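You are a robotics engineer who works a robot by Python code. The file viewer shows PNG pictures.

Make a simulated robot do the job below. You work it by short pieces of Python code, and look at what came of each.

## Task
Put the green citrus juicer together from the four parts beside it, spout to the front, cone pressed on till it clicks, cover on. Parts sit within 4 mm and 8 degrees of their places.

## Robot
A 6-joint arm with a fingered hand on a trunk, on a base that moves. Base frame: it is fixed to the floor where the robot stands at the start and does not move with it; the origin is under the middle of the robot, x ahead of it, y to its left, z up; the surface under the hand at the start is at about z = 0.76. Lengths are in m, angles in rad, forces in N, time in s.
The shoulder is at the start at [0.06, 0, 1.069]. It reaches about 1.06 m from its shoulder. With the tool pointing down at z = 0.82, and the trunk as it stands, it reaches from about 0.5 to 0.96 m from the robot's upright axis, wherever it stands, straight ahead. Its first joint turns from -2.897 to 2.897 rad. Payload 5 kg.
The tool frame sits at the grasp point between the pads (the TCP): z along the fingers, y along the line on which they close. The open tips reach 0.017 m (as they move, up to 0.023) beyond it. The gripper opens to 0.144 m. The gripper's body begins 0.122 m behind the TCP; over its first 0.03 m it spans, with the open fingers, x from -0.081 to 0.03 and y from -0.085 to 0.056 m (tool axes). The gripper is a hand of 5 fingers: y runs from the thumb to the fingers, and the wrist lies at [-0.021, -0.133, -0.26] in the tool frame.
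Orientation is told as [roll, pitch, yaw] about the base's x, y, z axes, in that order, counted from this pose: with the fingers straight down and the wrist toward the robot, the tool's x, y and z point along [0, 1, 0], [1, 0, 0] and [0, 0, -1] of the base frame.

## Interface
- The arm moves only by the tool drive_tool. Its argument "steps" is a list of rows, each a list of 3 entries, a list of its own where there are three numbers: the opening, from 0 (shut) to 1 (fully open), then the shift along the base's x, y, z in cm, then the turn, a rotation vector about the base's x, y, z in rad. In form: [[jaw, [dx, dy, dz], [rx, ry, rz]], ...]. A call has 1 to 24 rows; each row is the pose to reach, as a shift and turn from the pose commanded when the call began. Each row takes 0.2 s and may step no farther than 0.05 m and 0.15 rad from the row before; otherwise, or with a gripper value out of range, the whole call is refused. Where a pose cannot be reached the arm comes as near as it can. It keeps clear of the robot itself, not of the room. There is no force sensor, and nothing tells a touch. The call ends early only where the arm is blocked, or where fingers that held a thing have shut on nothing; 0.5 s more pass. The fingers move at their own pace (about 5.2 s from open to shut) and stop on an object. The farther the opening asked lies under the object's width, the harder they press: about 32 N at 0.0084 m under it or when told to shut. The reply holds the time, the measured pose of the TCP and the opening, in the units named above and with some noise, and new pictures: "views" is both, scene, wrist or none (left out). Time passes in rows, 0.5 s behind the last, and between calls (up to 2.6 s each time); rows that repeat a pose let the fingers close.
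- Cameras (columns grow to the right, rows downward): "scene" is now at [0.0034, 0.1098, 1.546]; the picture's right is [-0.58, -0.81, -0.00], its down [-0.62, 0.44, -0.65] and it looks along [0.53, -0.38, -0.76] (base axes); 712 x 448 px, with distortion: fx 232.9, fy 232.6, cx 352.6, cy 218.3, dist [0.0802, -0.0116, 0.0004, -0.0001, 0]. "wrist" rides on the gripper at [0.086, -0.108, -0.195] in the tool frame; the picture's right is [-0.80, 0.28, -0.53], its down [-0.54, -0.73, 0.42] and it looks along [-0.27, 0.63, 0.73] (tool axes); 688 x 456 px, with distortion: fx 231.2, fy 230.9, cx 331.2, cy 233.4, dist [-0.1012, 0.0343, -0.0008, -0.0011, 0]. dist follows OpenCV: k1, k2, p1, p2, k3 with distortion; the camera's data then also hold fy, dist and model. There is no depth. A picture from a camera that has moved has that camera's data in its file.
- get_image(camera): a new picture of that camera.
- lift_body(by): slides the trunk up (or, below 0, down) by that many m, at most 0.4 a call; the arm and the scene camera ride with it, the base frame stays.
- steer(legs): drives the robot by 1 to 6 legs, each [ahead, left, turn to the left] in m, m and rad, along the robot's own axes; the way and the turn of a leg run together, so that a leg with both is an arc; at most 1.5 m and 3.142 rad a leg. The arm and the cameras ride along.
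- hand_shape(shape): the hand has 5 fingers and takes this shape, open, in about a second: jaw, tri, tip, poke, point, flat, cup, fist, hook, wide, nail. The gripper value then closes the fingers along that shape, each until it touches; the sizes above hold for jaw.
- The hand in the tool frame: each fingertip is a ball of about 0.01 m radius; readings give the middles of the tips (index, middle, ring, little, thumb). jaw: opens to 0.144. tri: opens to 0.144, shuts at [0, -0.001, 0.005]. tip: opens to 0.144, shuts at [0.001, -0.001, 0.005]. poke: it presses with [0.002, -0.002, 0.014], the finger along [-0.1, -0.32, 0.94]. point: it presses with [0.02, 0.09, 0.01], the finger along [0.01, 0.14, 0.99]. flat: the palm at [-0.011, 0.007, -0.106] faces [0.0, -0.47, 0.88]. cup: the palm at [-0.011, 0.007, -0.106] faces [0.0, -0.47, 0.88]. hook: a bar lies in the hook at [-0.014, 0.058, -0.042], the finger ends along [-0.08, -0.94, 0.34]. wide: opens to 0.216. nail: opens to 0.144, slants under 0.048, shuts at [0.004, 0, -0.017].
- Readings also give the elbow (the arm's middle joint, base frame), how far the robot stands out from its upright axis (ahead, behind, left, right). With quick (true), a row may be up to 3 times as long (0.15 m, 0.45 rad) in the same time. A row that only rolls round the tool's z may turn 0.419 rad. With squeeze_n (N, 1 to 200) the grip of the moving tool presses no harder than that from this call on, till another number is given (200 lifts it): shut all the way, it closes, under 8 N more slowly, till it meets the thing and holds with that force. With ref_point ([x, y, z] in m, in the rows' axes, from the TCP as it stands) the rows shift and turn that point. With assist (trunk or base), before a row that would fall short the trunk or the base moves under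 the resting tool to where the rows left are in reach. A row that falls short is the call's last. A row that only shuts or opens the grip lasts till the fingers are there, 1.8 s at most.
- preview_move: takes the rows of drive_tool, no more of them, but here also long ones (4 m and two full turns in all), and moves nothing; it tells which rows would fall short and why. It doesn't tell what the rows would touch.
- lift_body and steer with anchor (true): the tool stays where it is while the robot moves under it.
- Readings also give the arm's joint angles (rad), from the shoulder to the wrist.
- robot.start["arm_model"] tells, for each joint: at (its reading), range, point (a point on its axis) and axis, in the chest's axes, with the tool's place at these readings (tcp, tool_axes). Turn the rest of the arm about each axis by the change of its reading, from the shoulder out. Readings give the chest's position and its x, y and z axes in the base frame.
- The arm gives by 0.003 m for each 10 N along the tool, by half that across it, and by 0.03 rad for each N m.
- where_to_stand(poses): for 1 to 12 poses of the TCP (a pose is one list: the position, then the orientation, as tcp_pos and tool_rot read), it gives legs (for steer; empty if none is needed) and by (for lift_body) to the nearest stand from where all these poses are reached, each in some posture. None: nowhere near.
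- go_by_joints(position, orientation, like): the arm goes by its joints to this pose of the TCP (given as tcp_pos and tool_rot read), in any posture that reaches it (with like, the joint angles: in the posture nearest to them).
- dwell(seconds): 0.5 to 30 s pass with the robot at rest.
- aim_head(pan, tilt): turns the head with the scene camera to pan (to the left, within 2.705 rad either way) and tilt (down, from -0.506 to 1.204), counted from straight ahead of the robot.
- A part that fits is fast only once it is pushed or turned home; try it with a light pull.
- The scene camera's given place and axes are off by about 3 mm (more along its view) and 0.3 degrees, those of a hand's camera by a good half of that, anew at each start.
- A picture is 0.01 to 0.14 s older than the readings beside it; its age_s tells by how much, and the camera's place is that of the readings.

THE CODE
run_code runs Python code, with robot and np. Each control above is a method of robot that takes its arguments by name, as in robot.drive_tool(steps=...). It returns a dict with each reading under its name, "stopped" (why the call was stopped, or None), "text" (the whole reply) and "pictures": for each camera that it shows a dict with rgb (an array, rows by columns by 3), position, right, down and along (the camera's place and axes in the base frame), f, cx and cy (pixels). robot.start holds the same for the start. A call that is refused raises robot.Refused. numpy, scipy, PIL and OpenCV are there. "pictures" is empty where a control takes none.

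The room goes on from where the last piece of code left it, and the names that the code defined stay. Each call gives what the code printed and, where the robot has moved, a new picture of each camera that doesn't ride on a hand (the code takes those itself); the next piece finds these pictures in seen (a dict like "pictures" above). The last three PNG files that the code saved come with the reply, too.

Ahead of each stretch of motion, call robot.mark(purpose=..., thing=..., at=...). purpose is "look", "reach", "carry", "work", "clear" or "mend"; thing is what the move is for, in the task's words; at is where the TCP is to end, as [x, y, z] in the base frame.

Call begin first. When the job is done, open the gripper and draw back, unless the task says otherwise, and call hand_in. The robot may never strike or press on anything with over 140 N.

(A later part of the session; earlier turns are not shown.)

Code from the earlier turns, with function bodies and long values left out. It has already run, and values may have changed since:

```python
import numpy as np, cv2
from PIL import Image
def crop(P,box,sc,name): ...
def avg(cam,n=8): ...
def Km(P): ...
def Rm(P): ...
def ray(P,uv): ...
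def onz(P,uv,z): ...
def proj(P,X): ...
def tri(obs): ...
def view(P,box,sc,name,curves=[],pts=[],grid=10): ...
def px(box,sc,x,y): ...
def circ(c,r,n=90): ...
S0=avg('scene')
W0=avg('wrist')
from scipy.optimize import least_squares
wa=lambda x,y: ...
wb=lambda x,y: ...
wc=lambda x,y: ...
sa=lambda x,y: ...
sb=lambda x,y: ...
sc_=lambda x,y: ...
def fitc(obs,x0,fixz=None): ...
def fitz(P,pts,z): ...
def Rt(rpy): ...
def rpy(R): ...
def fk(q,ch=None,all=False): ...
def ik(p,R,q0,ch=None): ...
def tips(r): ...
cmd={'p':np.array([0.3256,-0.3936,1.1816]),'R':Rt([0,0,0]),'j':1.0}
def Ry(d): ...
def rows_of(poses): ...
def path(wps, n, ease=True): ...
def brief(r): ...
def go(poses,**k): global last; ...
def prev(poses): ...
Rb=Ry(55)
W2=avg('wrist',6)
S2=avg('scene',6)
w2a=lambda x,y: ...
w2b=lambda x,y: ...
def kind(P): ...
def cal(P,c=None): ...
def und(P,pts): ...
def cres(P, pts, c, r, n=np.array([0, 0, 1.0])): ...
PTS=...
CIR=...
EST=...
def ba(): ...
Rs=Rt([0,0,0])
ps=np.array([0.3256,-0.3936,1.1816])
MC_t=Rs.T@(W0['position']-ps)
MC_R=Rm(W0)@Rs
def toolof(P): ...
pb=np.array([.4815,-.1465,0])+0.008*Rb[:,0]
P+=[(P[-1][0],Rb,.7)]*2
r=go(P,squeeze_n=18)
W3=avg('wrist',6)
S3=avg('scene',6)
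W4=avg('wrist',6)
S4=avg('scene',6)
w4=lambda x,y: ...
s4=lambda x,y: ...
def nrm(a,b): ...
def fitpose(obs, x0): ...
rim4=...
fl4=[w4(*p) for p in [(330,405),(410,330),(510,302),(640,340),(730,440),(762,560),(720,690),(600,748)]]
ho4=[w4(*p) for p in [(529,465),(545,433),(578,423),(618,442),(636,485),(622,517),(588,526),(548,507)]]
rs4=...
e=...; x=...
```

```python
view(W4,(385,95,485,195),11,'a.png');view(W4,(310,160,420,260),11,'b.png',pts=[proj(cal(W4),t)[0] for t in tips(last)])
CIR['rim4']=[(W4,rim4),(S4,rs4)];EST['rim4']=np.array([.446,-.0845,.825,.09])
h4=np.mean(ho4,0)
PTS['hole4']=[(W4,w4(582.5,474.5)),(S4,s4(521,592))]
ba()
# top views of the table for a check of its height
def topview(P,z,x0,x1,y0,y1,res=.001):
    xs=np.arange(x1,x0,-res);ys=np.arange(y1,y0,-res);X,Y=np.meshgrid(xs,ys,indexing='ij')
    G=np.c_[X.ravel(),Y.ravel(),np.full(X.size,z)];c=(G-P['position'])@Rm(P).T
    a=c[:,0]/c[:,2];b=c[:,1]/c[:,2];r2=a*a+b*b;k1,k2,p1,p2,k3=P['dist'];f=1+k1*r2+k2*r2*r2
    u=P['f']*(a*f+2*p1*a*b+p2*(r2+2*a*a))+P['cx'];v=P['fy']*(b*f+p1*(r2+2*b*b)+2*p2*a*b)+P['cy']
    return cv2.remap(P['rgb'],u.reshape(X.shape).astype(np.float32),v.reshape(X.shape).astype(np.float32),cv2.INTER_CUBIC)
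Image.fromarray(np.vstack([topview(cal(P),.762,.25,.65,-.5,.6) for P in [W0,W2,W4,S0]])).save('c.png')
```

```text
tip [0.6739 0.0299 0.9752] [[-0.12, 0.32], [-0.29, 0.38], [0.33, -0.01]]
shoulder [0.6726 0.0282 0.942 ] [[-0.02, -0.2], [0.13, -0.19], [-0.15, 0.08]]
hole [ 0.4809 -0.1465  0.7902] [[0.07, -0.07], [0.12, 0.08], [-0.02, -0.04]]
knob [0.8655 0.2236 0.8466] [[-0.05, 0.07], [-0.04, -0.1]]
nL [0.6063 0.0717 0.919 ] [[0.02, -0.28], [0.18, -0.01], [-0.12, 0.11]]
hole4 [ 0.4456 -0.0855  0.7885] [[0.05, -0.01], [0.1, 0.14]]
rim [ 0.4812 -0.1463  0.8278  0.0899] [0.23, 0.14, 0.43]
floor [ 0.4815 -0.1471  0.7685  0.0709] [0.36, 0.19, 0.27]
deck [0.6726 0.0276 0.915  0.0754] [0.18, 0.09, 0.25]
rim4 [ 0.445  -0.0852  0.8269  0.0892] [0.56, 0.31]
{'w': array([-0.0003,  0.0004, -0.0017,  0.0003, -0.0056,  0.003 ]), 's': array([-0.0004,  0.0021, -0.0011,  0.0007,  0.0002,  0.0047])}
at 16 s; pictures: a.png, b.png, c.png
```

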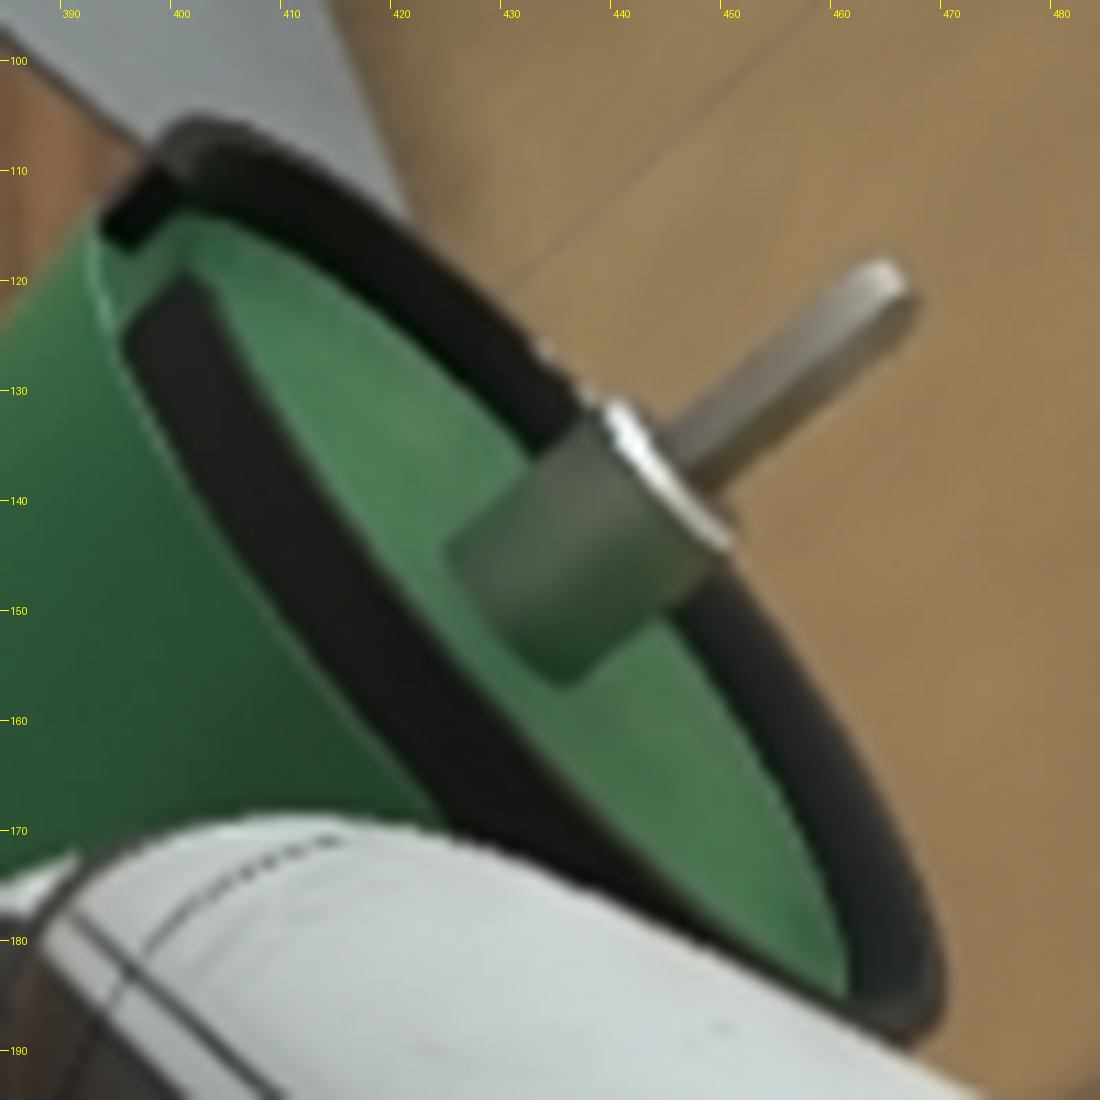

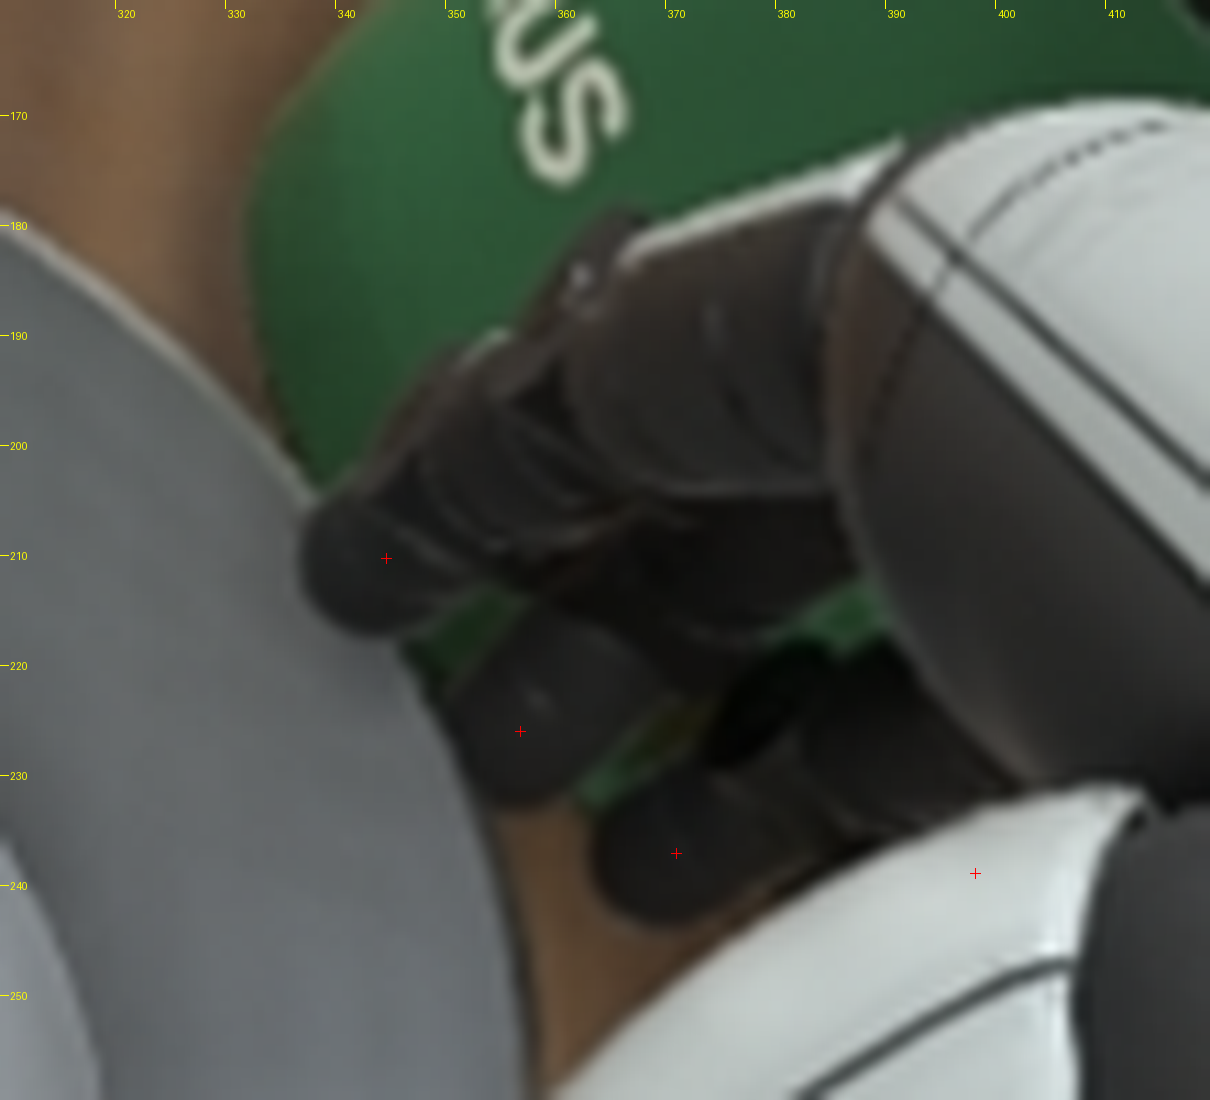

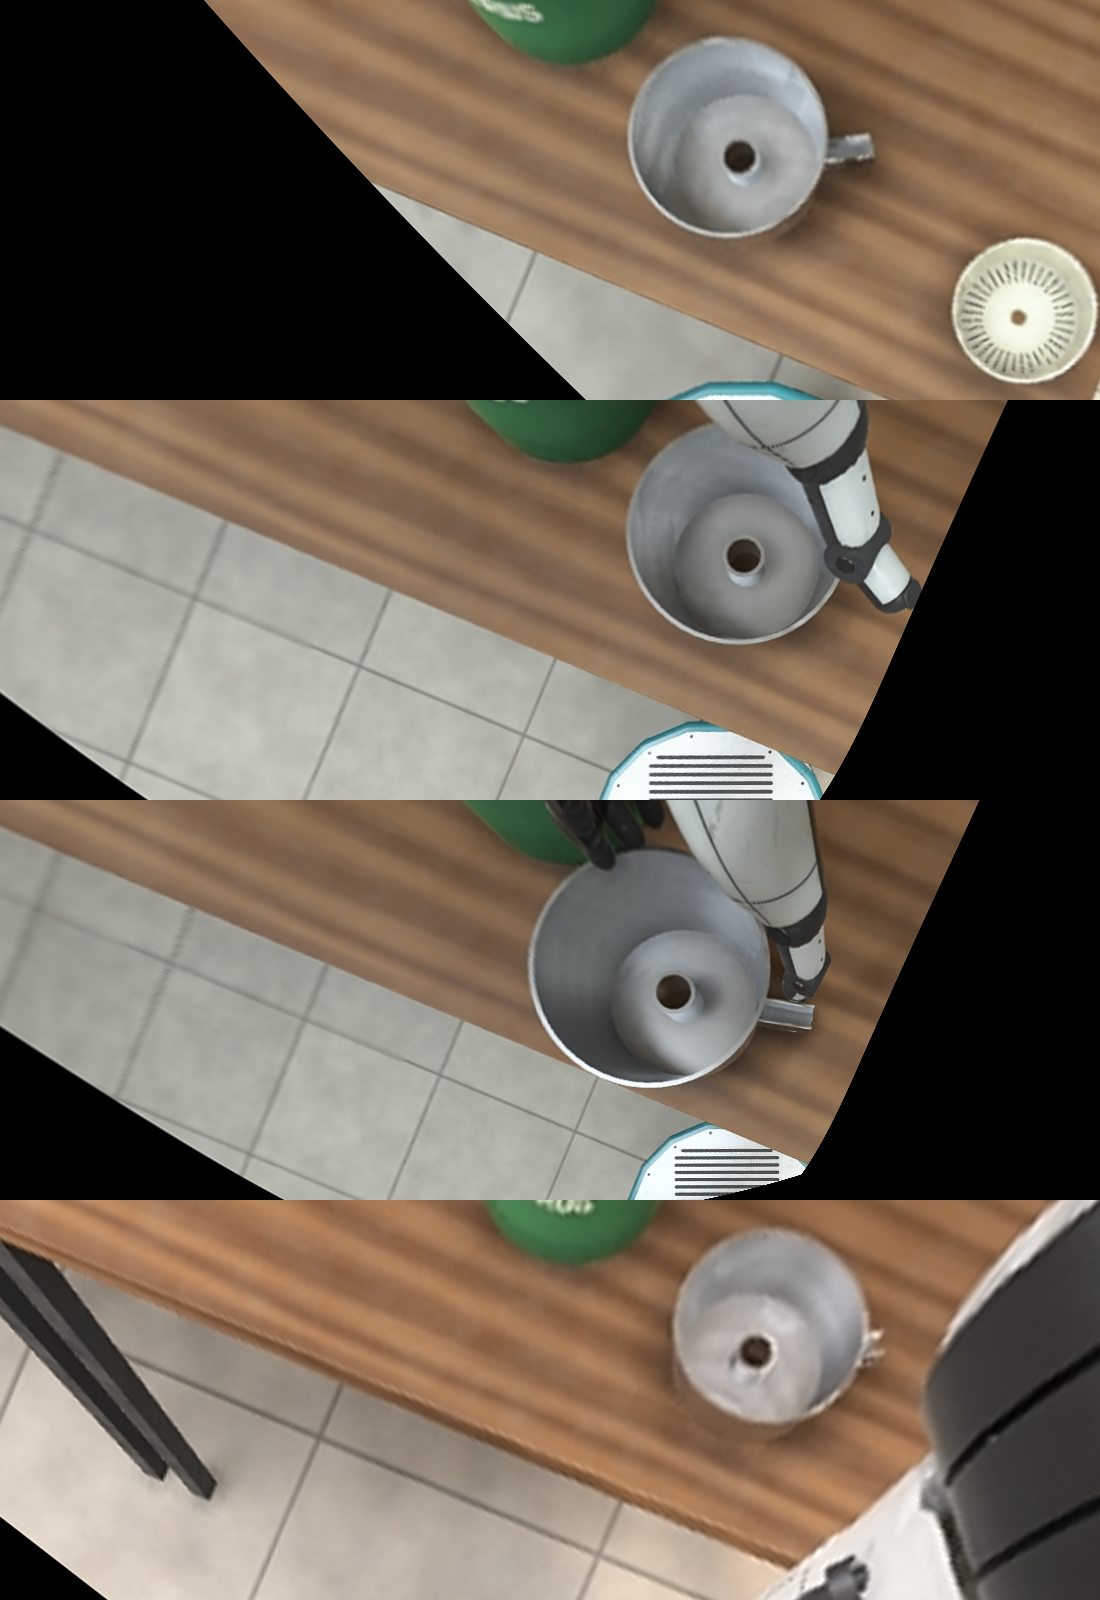

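```python
w4a=lambda x,y:px((385,95),11,x,y)
PTS['tip'].append((W4,w4a(893,280)));PTS['shoulder'].append((W4,w4a(676,468)));PTS['nL'].append((W4,w4a(143,208)))
CIR['deck'].append((W4,[w4a(*p) for p in [(190,211),(300,255),(420,345),(530,455),(680,635),(780,785),(848,960)]]))
ba()
def toolray(P,uv,x):
    p,R=toolof(P);Q=cal(P);o=R.T@(Q['position']-p);d=R.T@ray(Q,uv);return o+d*(x-o[0])/d[0]
ims=[view(P,(255,300,375,456),4,None) for P in [W0,W2,W4]]
Image.fromarray(np.hstack([np.array(i) for i in ims])).save('a.png')
for P,uv in [(W0,(299.5,348.5)),(W2,(300,381)),(W4,(299,352))]: print(toolray(P,uv,.011))
print('index DIP,PIP',toolray(W4,(354,201),.009),toolray(W4,(366,192),.009))
Image.fromarray(np.hstack([np.array(view(P,(290,180,375,250),8,None)) for P in [S2,S4]])).save('b.png')
```

```text
tip [0.6744 0.0304 0.9747] [[-0.16, 0.3], [-0.26, 0.39], [0.31, -0.1], [0.05, 0.1]]
shoulder [0.6732 0.0288 0.9414] [[-0.08, -0.21], [0.13, -0.16], [-0.2, 0.01], [0.09, 0.1]]
hole [ 0.4811 -0.1464  0.7896] [[0.08, -0.05], [0.14, 0.09], [-0.01, -0.05]]
knob [0.8666 0.2247 0.8458] [[-0.06, 0.08], [-0.04, -0.12]]
nL [0.6068 0.0722 0.9184] [[0.06, -0.29], [0.19, -0.03], [-0.09, 0.12], [-0.06, -0.03]]
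hole4 [ 0.4464 -0.0855  0.7881] [[0.04, -0.01], [0.09, 0.12]]
rim [ 0.4815 -0.1462  0.8272  0.09  ] [0.23, 0.13, 0.44]
floor [ 0.4817 -0.147   0.7678  0.0711] [0.37, 0.2, 0.27]
deck [0.674  0.0285 0.9136 0.0758] [0.16, 0.12, 0.31, 0.16]
rim4 [ 0.4457 -0.0853  0.8266  0.0894] [0.56, 0.32]
{'w': array([ 0.    ,  0.0007, -0.0016, -0.0001, -0.0053,  0.0027]), 's': array([-0.0001,  0.0021, -0.002 ,  0.0005,  0.0007,  0.0052])}
[ 0.011  -0.0735 -0.0222]
[ 0.011  -0.0953 -0.0409]
[ 0.011  -0.0762 -0.0235]
index DIP,PIP [ 0.009   0.1014 -0.0231] [ 0.009   0.0982 -0.0466]
at 16 s; pictures: a.png, b.png
```

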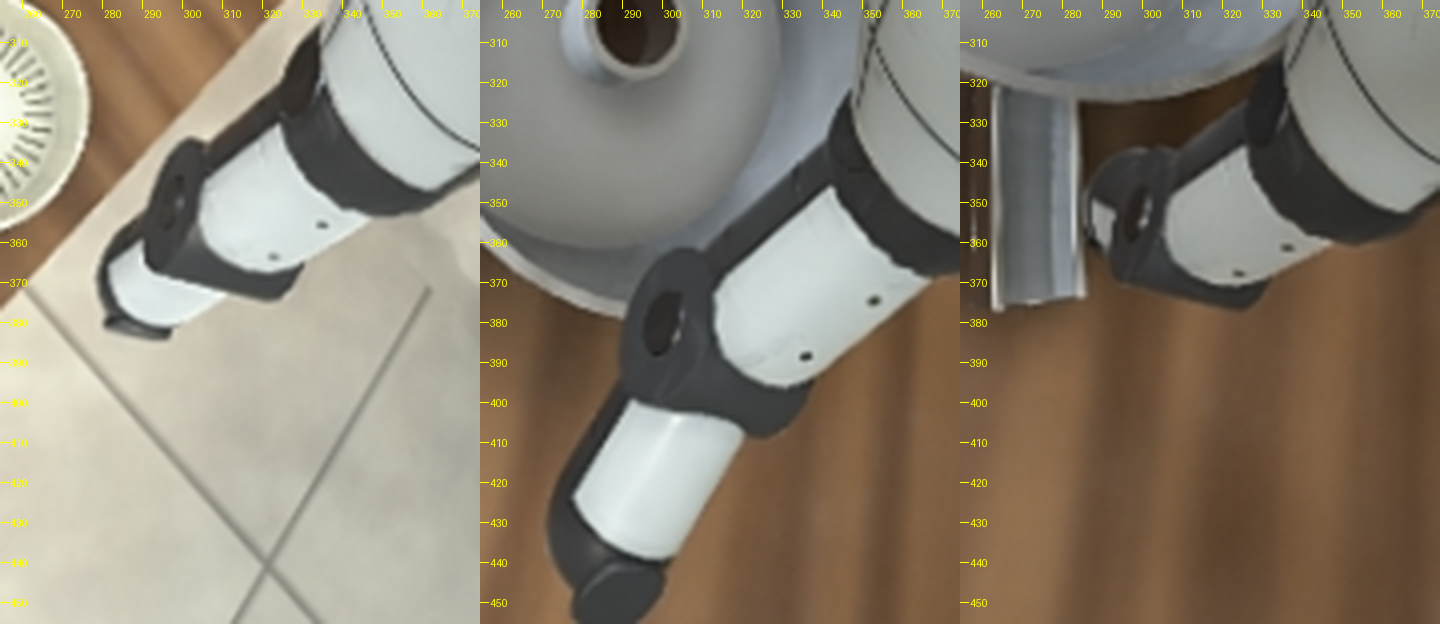

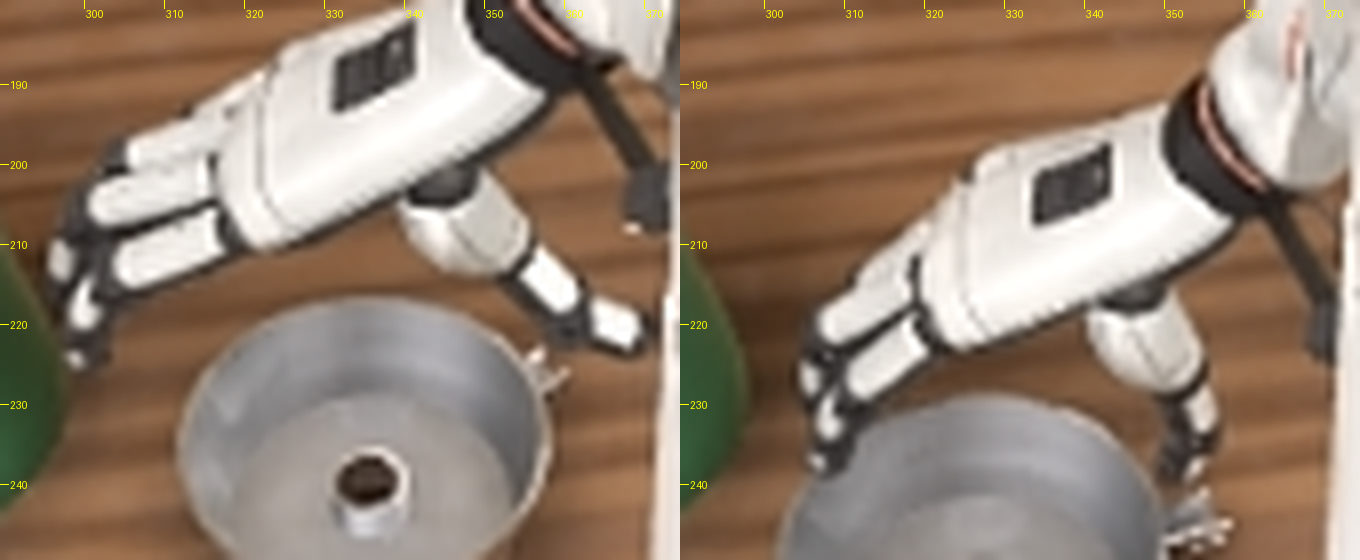

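```python
hub=np.array([.4462,-.0855,0])
print(ik(hub+[0,0,.79],Rb,last['joint angles']))
robot.mark(purpose='mend',thing='bowl with spout',at=list(hub+[0,0,.88]))
P=path([(cmd['p']+[0.001,0.002,.035],Rb,.7),(hub+[0,0,.88],Rb,.7)],7)
r=go(P)
r=robot.hand_shape(shape='tri');cmd['j']=1.0;last=r;brief(r)
W5=avg('wrist',6);S5=avg('scene',6)
view(cal(W5),(130,130,480,456),4,'w.png',pts=list(tips(r)),grid=50,curves=[circ(EST['rim4'][:3],.0897)])
view(cal(S5),(270,170,390,290),9,'s.png',pts=list(tips(r)),curves=[circ(EST['rim4'][:3],.0897)])
```

```text
(array([ 0.5648,  0.334 ,  0.    ,  2.2976,  0.7845,  0.9103, -2.6159]), np.float64(2.6512961936470272e-11))
t 17.9 stopped None tcp [0.4448, -0.0846, 0.8811] rot [-0.17  0.11 55.12] w 0.1519 cmd [ 0.4462 -0.0855  0.88  ] [ 0.  0. 55.]
 tips [[0.0085, 0.085, 0.0033], [-0.0144, 0.0861, 0.0034], [-0.039, 0.0874, -0.001], [-0.0609, 0.0832, -0.0289], [-0.001, -0.0873, 0.0015]] 
 q [0.562, 0.108, 0.0, 2.286, 0.565, 1.075, -2.412] chest [0.0005, -0.0011, 1.0684] base [0.0034, 0.0009, 0.001]
t 18.8 stopped None tcp [0.4451, -0.0849, 0.8804] rot [-0.11  0.   55.12] w 0.1378 cmd [ 0.4462 -0.0855  0.88  ] [ 0.  0. 55.]
 tips [[0.0126, 0.0785, 0.0057], [-0.0135, 0.0828, 0.0059], [-0.0359, -0.0108, -0.071], [-0.0525, -0.0123, -0.0809], [0.0, -0.0832, 0.0028]] 
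 q [0.565, 0.11, 0.0, 2.283, 0.565, 1.079, -2.414] chest [0.0006, -0.0012, 1.0684] base [0.0034, 0.0009, 0.001]
at 21 s; pictures: scene, w.png, s.png
```

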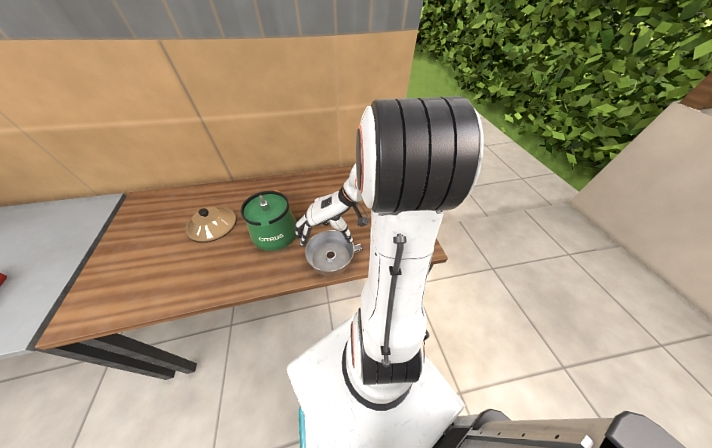

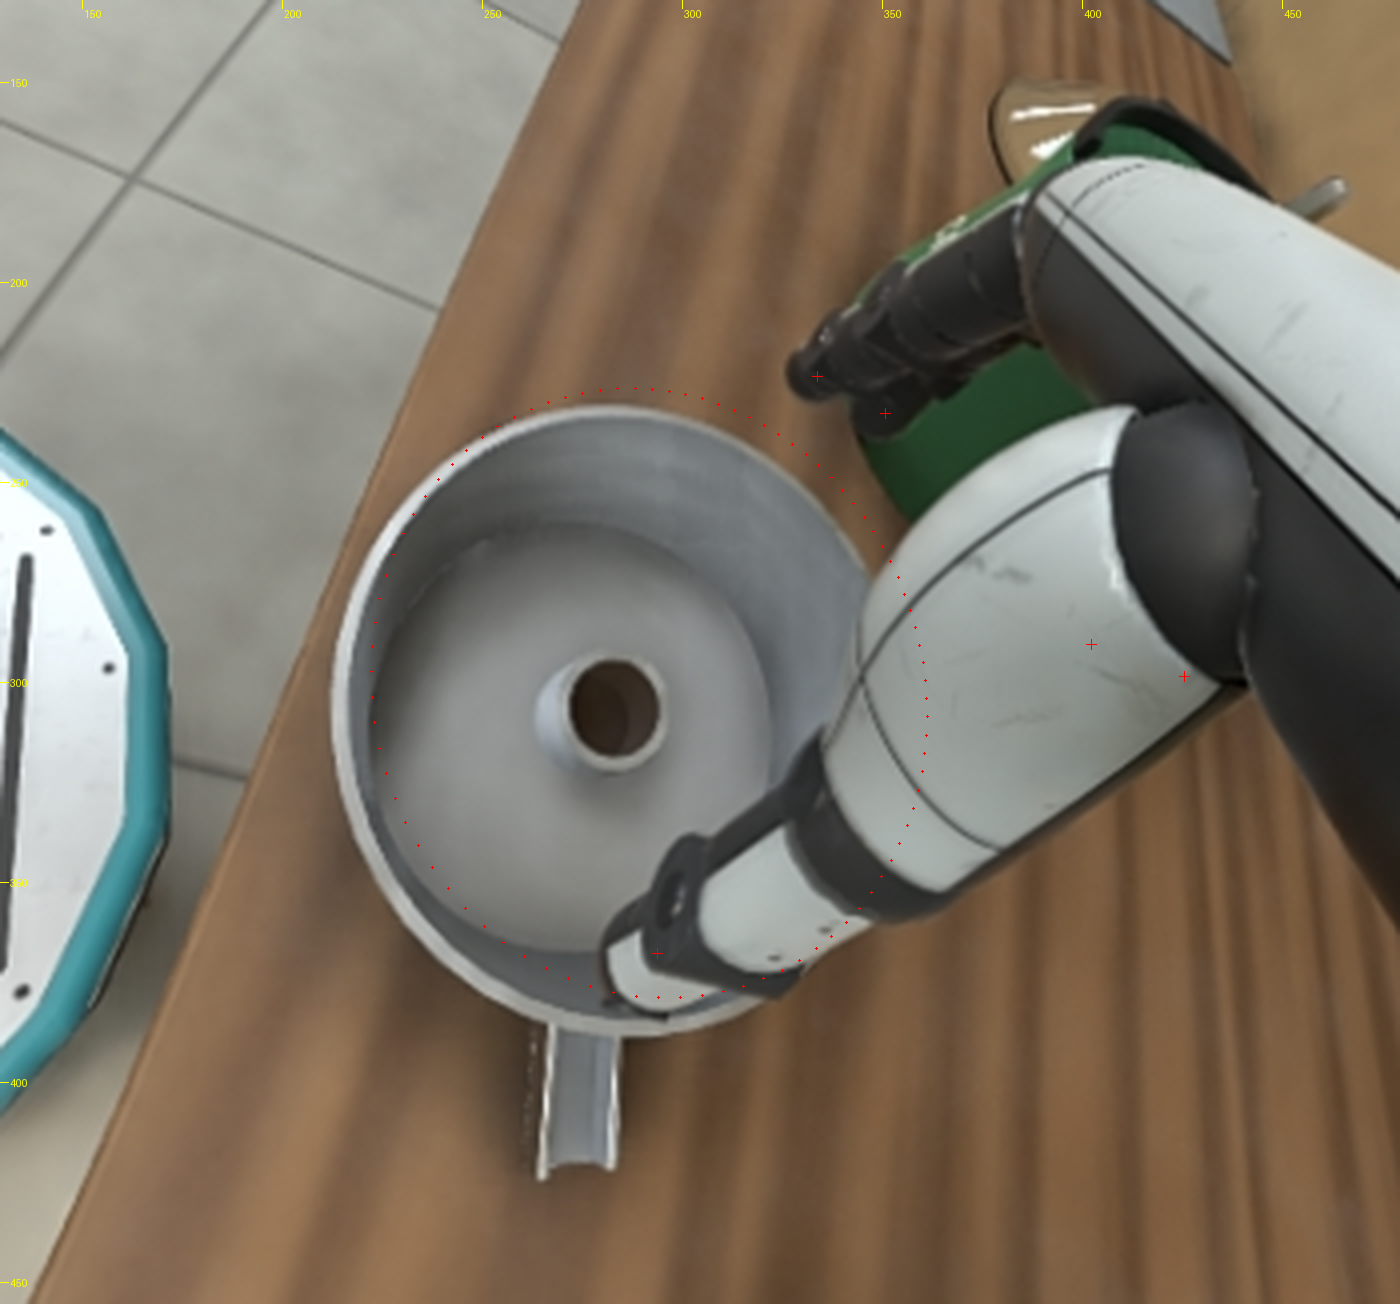

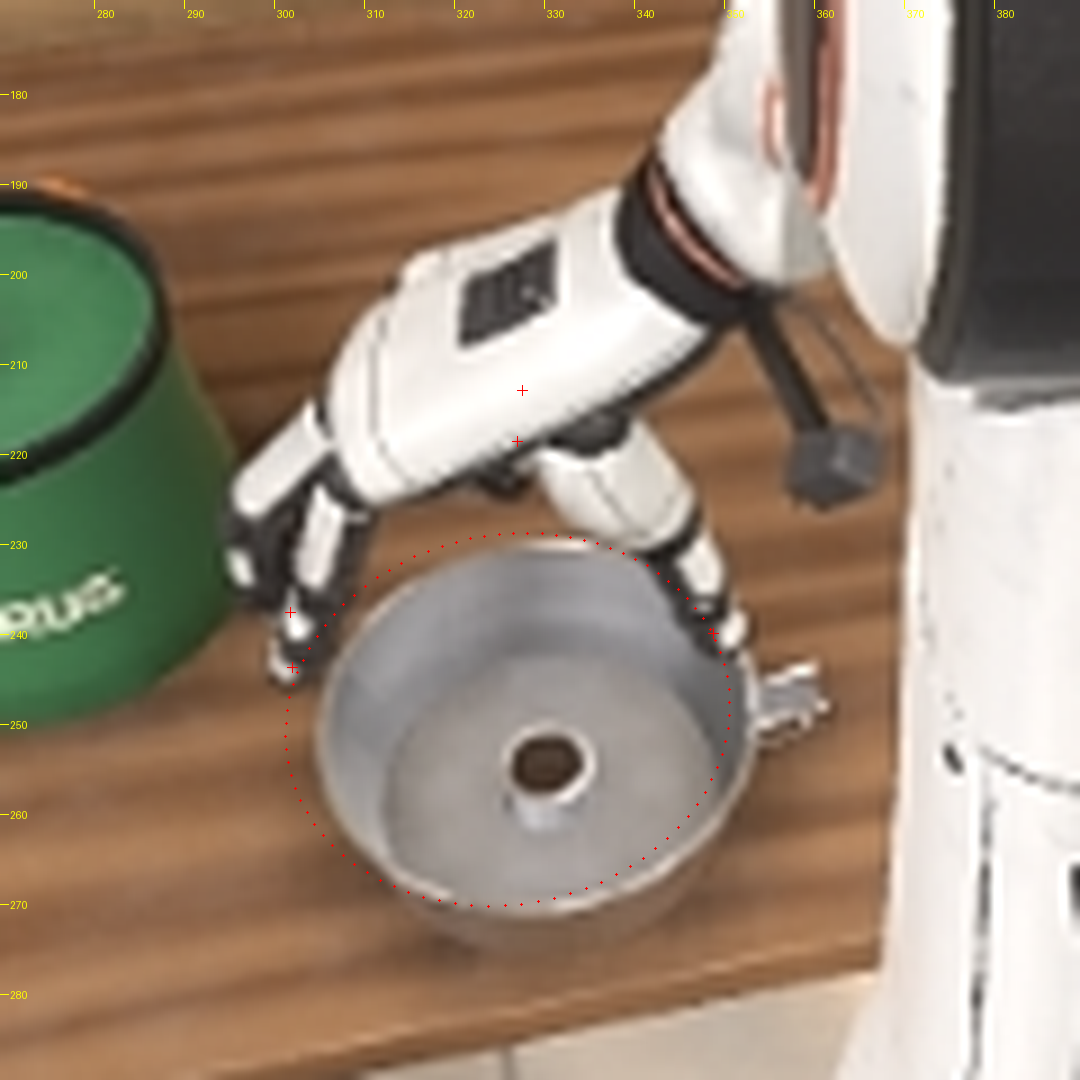

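```python
s5=lambda x,y:px((270,170),9,x,y)
from scipy.ndimage import map_coordinates, gaussian_filter
def circ3(c,r,n=np.array([0,0,1.]),N=90):
    a=np.linspace(0,2*np.pi,N,endpoint=False);e1=np.cross([0,1,0],n);e1/=np.linalg.norm(e1);e2=np.cross(n,e1)
    return np.array(c)+r*(np.outer(np.cos(a),e1)+np.outer(np.sin(a),e2))
def snap(P,c,r,n=np.array([0,0,1.]),w=2.0,sign=0,N=72,angs=None,thr=8):
    uv=proj(cal(P),circ3(c,r,n,N));ctr=uv.mean(0);g=P['rgb'].astype(float).mean(2);out=[]
    for i in range(N):
        a=i*360/N
        if angs and not any((a-lo)%360<=(hi-lo) for lo,hi in angs): continue
        t=uv[(i+1)%N]-uv[i-1];t/=np.linalg.norm(t);nn=np.array([-t[1],t[0]])
        if nn@(uv[i]-ctr)<0: nn=-nn
        s=np.arange(-w,w+.01,.1);q=uv[i]+np.outer(s,nn)
        f=lambda q:map_coordinates(g,[q[:,1],q[:,0]],order=1,mode='nearest')
        d=sum(f(q+k*t+.6*nn)-f(q+k*t-.6*nn) for k in (-.7,0,.7))/3
        d=np.abs(d) if sign==0 else d*sign
        j=np.argmax(d)
        if d[j]>thr and 0<j<len(s)-1:
            ww=np.clip(d-.6*d[j],0,None)*(np.abs(s-s[j])<1.2); out.append(uv[i]+nn*(ww@s)/ww.sum())
    return out
PTS['hole5']=[(W5,w4(614.5,708)),(S5,s5(547,764))]
PTS['tip'].append((W5,w4(1338,189)))
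rim5=[w4(*p) for p in [(330,700),(365,555),(470,440),(610,404),(760,450),(850,545),(360,860),(450,980),(660,1037)]]
CIR['rim5']=[(W5,rim5),(S5,[s5(*p) for p in [(316,740),(360,625),(450,555),(560,535),(755,740),(705,845),(600,905),(490,913),(380,865)]])];EST['rim5']=np.array([.434,-.09,.827,.09])
CIR['floor5']=[(W5,[w4(*p) for p in [(420,592),(490,540),(580,522),(690,565),(755,660),(772,750),(372,740),(410,870),(490,935),(570,952)]]),(S5,[s5(*p) for p in [(385,800),(430,705),(550,655),(660,690),(712,770)]])];EST['floor5']=np.array([.434,-.09,.767,.071])
ba()
h=snap(W5,EST['hole5'],.0157,sign=1,N=24);print(fitz(cal(W5),h,EST['hole5'][2]))
print(fitz(cal(W5),[w4(*p) for p in [(560,705),(612,649),(669,710),(615,770)]],EST['hole5'][2]))
for a,b in [(w4(541,1177),s5(828,706)),(w4(613,1168),s5(812,665))]: print(tri([(cal(W5),a),(cal(S5),b)]))
view(W5,(240,365,310,435),12,'a.png')
Image.fromarray(np.hstack([topview(cal(P),.78,.33,.55,-.25,.02,.0004) for P in [W5,S5]])).save('c.png')
```

```text
tip [0.6736 0.0302 0.9745] [[-0.2, 0.32], [-0.28, 0.42], [0.22, -0.06], [-0.05, 0.14], [0.23, -0.05]]
shoulder [0.6724 0.0285 0.9413] [[-0.08, -0.22], [0.13, -0.16], [-0.21, 0.02], [0.1, 0.1]]
hole [ 0.4805 -0.1469  0.7896] [[0.1, -0.06], [0.16, 0.09], [-0.02, -0.06]]
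knob [0.8657 0.2241 0.8454] [[-0.06, 0.08], [-0.05, -0.12]]
nL [0.6061 0.0718 0.9182] [[0.06, -0.3], [0.19, -0.02], [-0.09, 0.13], [-0.06, -0.04]]
hole4 [ 0.4459 -0.0859  0.788 ] [[0.05, -0.01], [0.1, 0.14]]
hole5 [ 0.4343 -0.0927  0.7922] [[-0.03, 0.02], [-0.09, -0.08]]
rim [ 0.4808 -0.1466  0.8273  0.09  ] [0.23, 0.12, 0.44]
floor [ 0.4811 -0.1476  0.7679  0.071 ] [0.36, 0.2, 0.27]
deck [0.6732 0.028  0.9135 0.0758] [0.16, 0.13, 0.31, 0.18]
rim4 [ 0.4452 -0.0856  0.8266  0.0894] [0.55, 0.31]
rim5 [ 0.4346 -0.0927  0.8293  0.0894] [0.55, 0.32]
floor5 [ 0.4353 -0.0929  0.7696  0.0706] [0.39, 0.29]
{'w': array([-0.0002,  0.0007, -0.0022,  0.0007, -0.0061,  0.0037]), 's': array([-0.0003,  0.0021, -0.0018,  0.0004,  0.0002,  0.006 ])}
(array([ 0.4339, -0.0926,  0.7922,  0.0153]), np.float64(7.619588721498713e-05))
(array([ 0.4342, -0.0928,  0.7922,  0.0187]), np.float64(0.0002678327550124845))
(array([ 0.3983, -0.2142,  0.7735]), [array([ 0.03, -0.11]), array([ 0.03, -0.  ])])
(array([ 0.4155, -0.2174,  0.7818]), [array([-0.11,  0.36]), array([-0.08,  0.01])])
at 21 s; pictures: a.png, c.png
```

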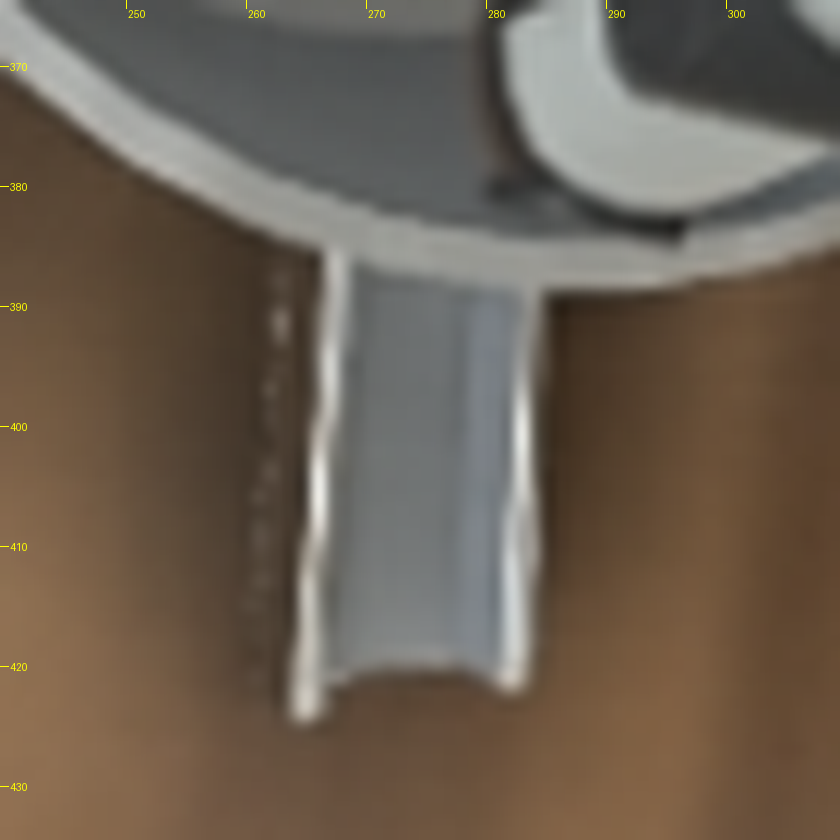

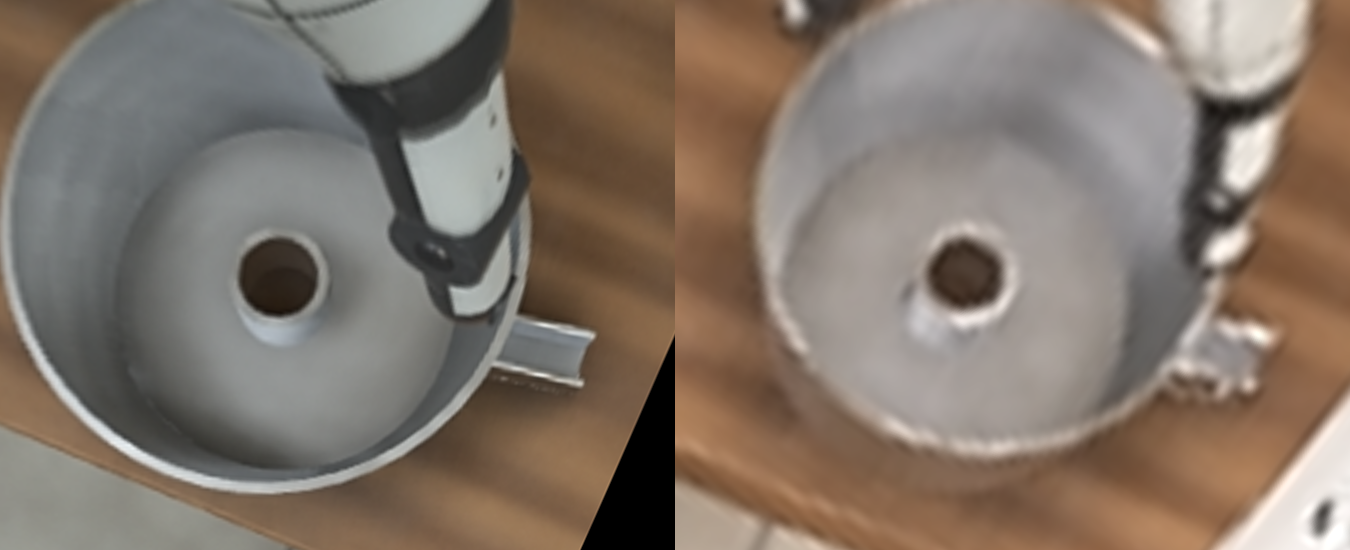

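```python
hub=np.array([.4345,-.0927,0]); off=np.array([.001,-.0005,-.0003])
robot.mark(purpose='reach',thing='bowl with spout',at=list(hub+[0,0,.789]))
P=path([(hub+off+[0,0,.858],Rb,.45)],10,ease=False)
P=[(p,R,.42) for p,R,j in P]+[(hub+off+[0,0,z],Rb,.42) for z in [.853,.845,.835,.823,.811,.803,.800]]
r=go(P)
W6=avg('wrist',6);S6=avg('scene',6)
print(tips(r),toolof(W6)[0])
view(cal(W6),(200,170,420,400),6,'w.png',pts=list(tips(r)),grid=50,curves=[circ(EST['rim5'][:3],.0895),circ(EST['hole5'],.0187,30)])
```

```text
t 25.0 stopped None tcp [0.4352, -0.093, 0.8007] rot [-0.11  0.   55.12] w 0.0606 cmd [ 0.4355 -0.0932  0.7997] [ 0.  0. 55.]
 tips [[0.0122, 0.0403, 0.0061], [-0.013, 0.0413, 0.0048], [-0.0346, -0.0098, -0.079], [-0.0523, -0.0119, -0.0882], [0.0004, -0.0413, 0.0043]] 
 q [0.597, 0.293, 0.0, 2.32, 0.74, 0.939, -2.615] chest [0.0006, -0.0013, 1.0684] base [0.0034, 0.0009, 0.001]
[[ 0.4482 -0.053   0.7946]
 [ 0.4695 -0.0666  0.7959]
 [ 0.4578 -0.1207  0.8798]
 [ 0.4712 -0.1326  0.889 ]
 [ 0.4113 -0.1267  0.7964]] [ 0.4354 -0.0918  0.8008]
at 25 s; pictures: scene, w.png
```

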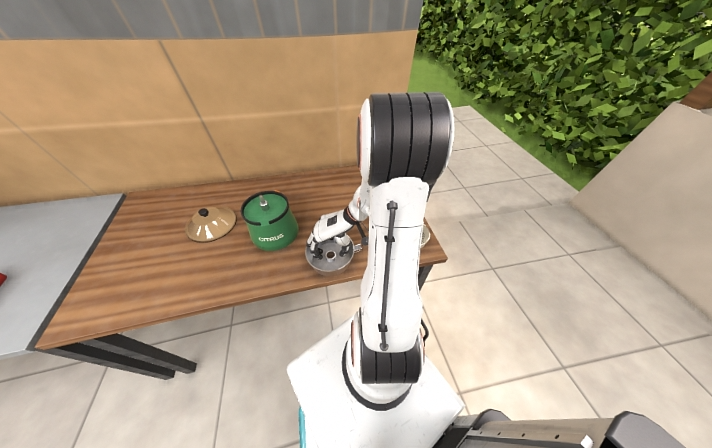

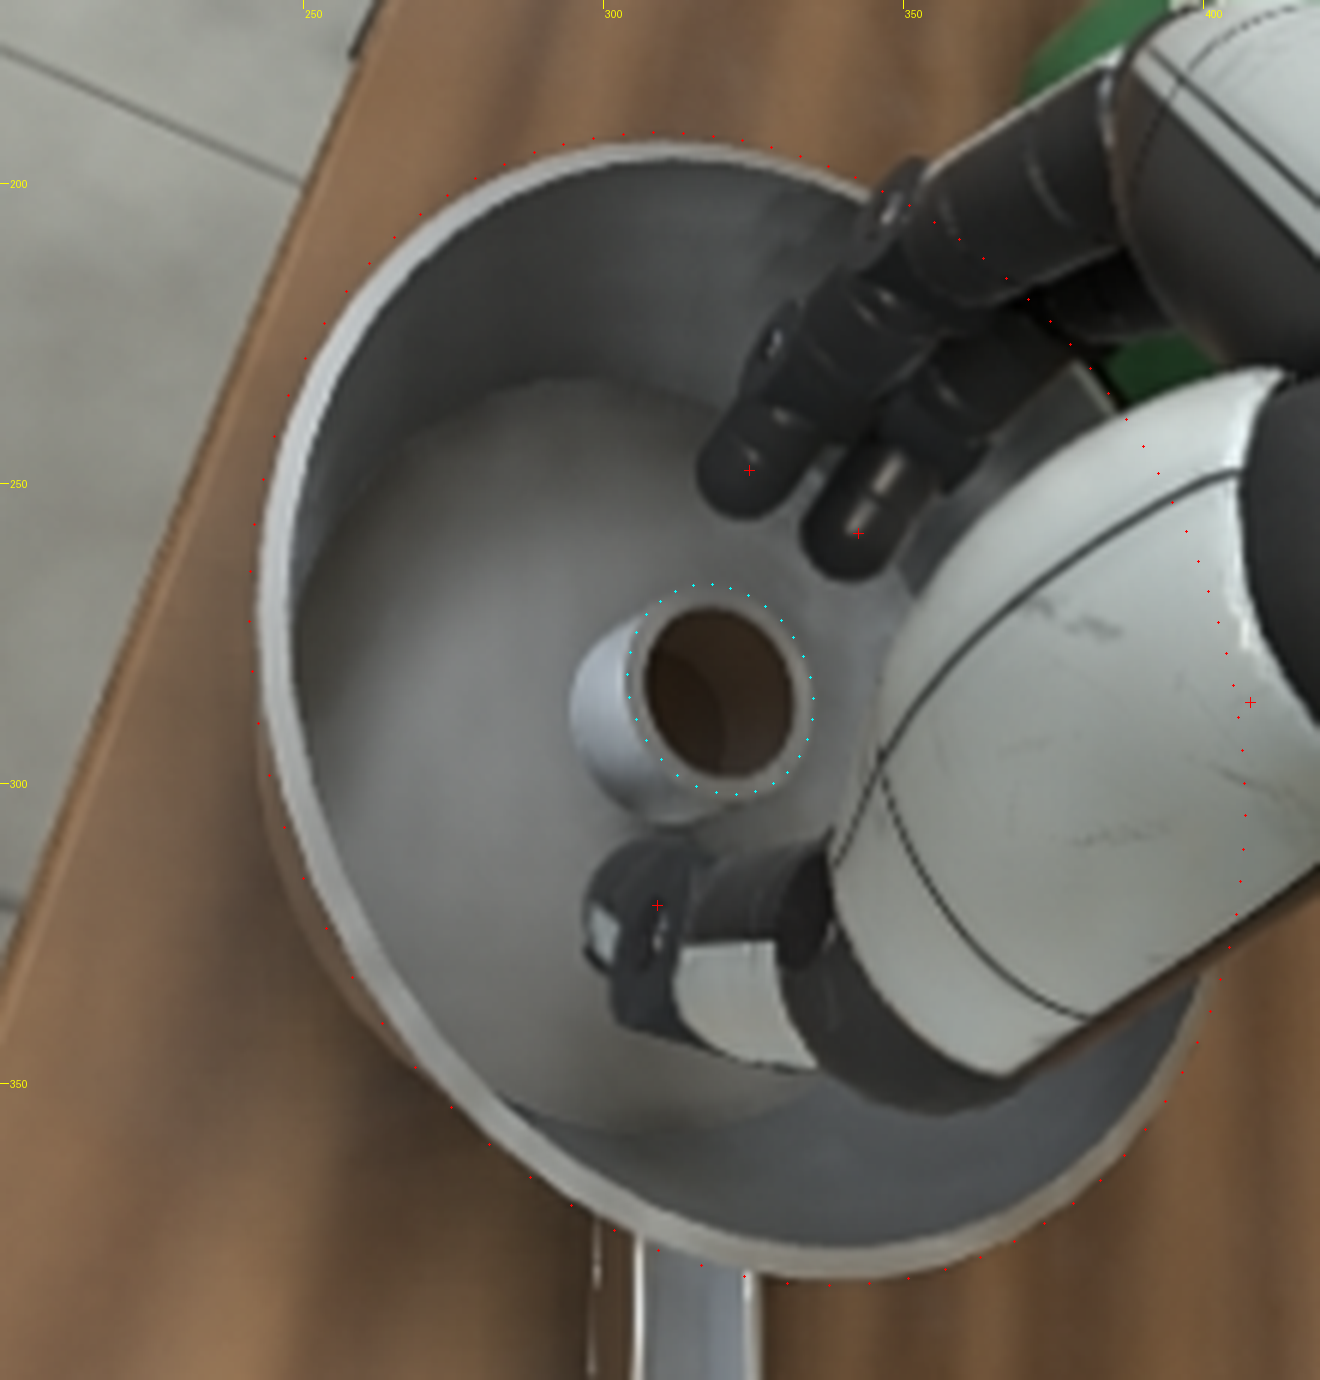

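```python
pg=cmd['p']-0.0025*Rb[:,1];pg[2]=.786
P=path([(pg,Rb,.36)],3)+[(pg,Rb,0.0)]
r=go(P,squeeze_n=20)
W7=avg('wrist',6);S7=avg('scene',6)
print(tips(r),toolof(W7)[0],np.degrees(rpy(toolof(W7)[1])))
view(cal(W7),(200,170,420,440),5,'w.png',pts=list(tips(r)),grid=50,curves=[circ([.4345,-.0927,.827],.0895),circ([.4345,-.0927,.79],.0187,30)])
```

```text
t 27.4 stopped None tcp [0.4334, -0.094, 0.7874] rot [-0.06 -0.06 55.12] w 0.0297 cmd [ 0.4341 -0.0952  0.786 ] [ 0.  0. 55.]
 tips [[0.0126, 0.0252, 0.0064], [-0.0122, 0.0277, 0.0046], [-0.0351, -0.0097, -0.0847], [-0.051, -0.0102, -0.0937], [-0.0002, -0.0237, 0.004]] 
 q [0.604, 0.33, 0.0, 2.318, 0.771, 0.92, -2.655] chest [0.0007, -0.0014, 1.0683] base [0.0034, 0.0009, 0.001]
[[ 0.4375 -0.0661  0.781 ]
 [ 0.4593 -0.0783  0.7828]
 [ 0.4565 -0.1221  0.8721]
 [ 0.4693 -0.1316  0.8811]
 [ 0.42   -0.1136  0.7834]] [ 0.4331 -0.0945  0.7859] [-0.0145 -0.0843 55.2103]
at 27 s; pictures: scene, w.png
```

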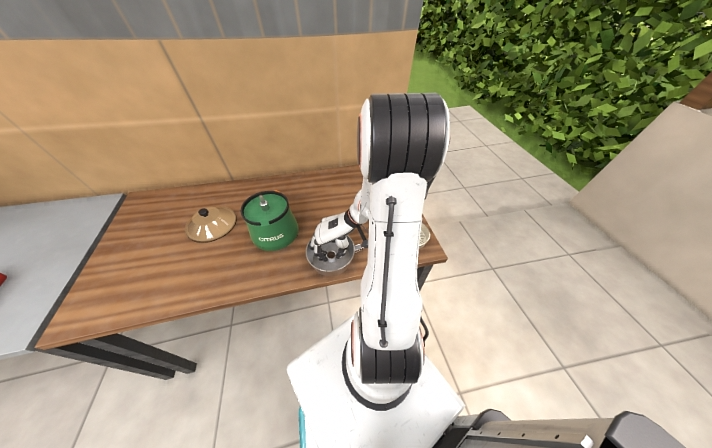

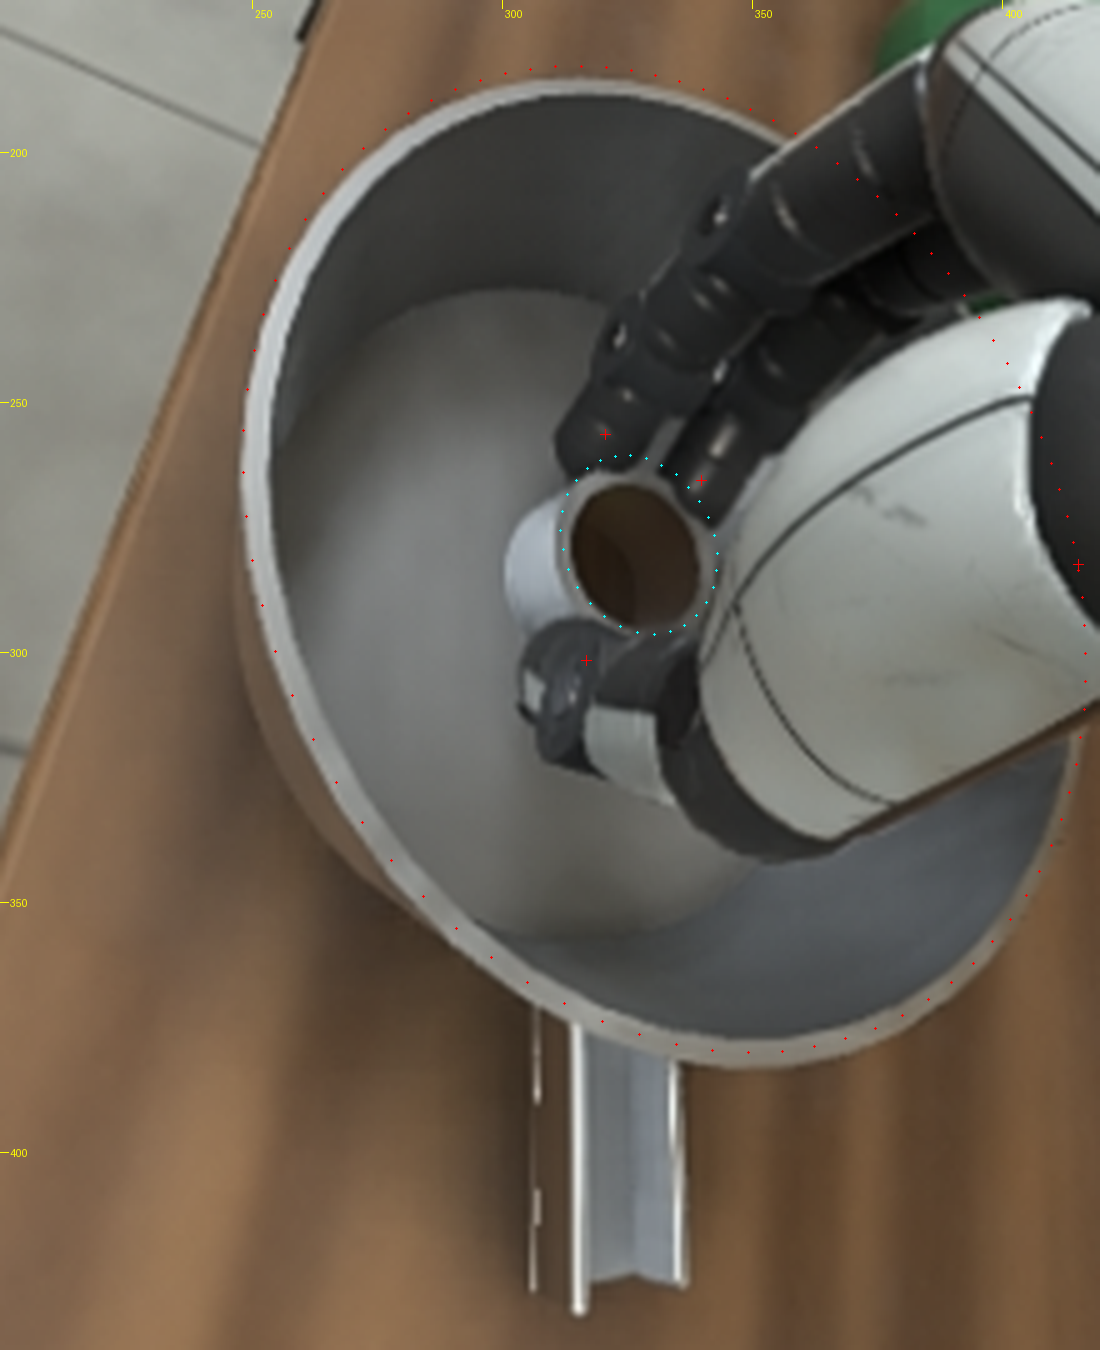

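```python
robot.mark(purpose='carry',thing='bowl with spout',at=[.673,.028,.936])
r=go(path([(cmd['p']+[.004,-.002,.05],Rb,0)],4))
W8=avg('wrist',6);S8=avg('scene',6)
print(tips(r),toolof(W8)[0],np.degrees(rpy(toolof(W8)[1])))
d=toolof(W8)[0]-toolof(W7)[0]
view(cal(W8),(200,170,420,440),5,'w.png',pts=list(tips(r)),grid=50,curves=[circ(d+[.4345,-.0927,.827],.0895),circ(d+[.4345,-.0927,.79],.0187,30)])
```

```text
t 28.6 stopped None tcp [0.4368, -0.0957, 0.8389] rot [-0.17 -0.06 55.12] w 0.0288 cmd [ 0.4381 -0.0972  0.836 ] [ 0.  0. 55.]
 tips [[0.0115, 0.0237, 0.007], [-0.0131, 0.0272, 0.0049], [-0.0363, -0.0054, -0.0926], [-0.052, -0.0083, -0.1005], [-0.0001, -0.0226, 0.0042]] 
 q [0.6, 0.206, 0.0, 2.304, 0.642, 1.011, -2.529] chest [0.0007, -0.0013, 1.0683] base [0.0034, 0.0009, 0.001]
[[ 0.4409 -0.0697  0.8319]
 [ 0.4631 -0.0809  0.8341]
 [ 0.4632 -0.1208  0.9316]
 [ 0.4744 -0.1322  0.9395]
 [ 0.424  -0.1143  0.8347]] [ 0.4372 -0.0946  0.8381] [-0.133 -0.056 55.186]
at 29 s; pictures: scene, w.png
```

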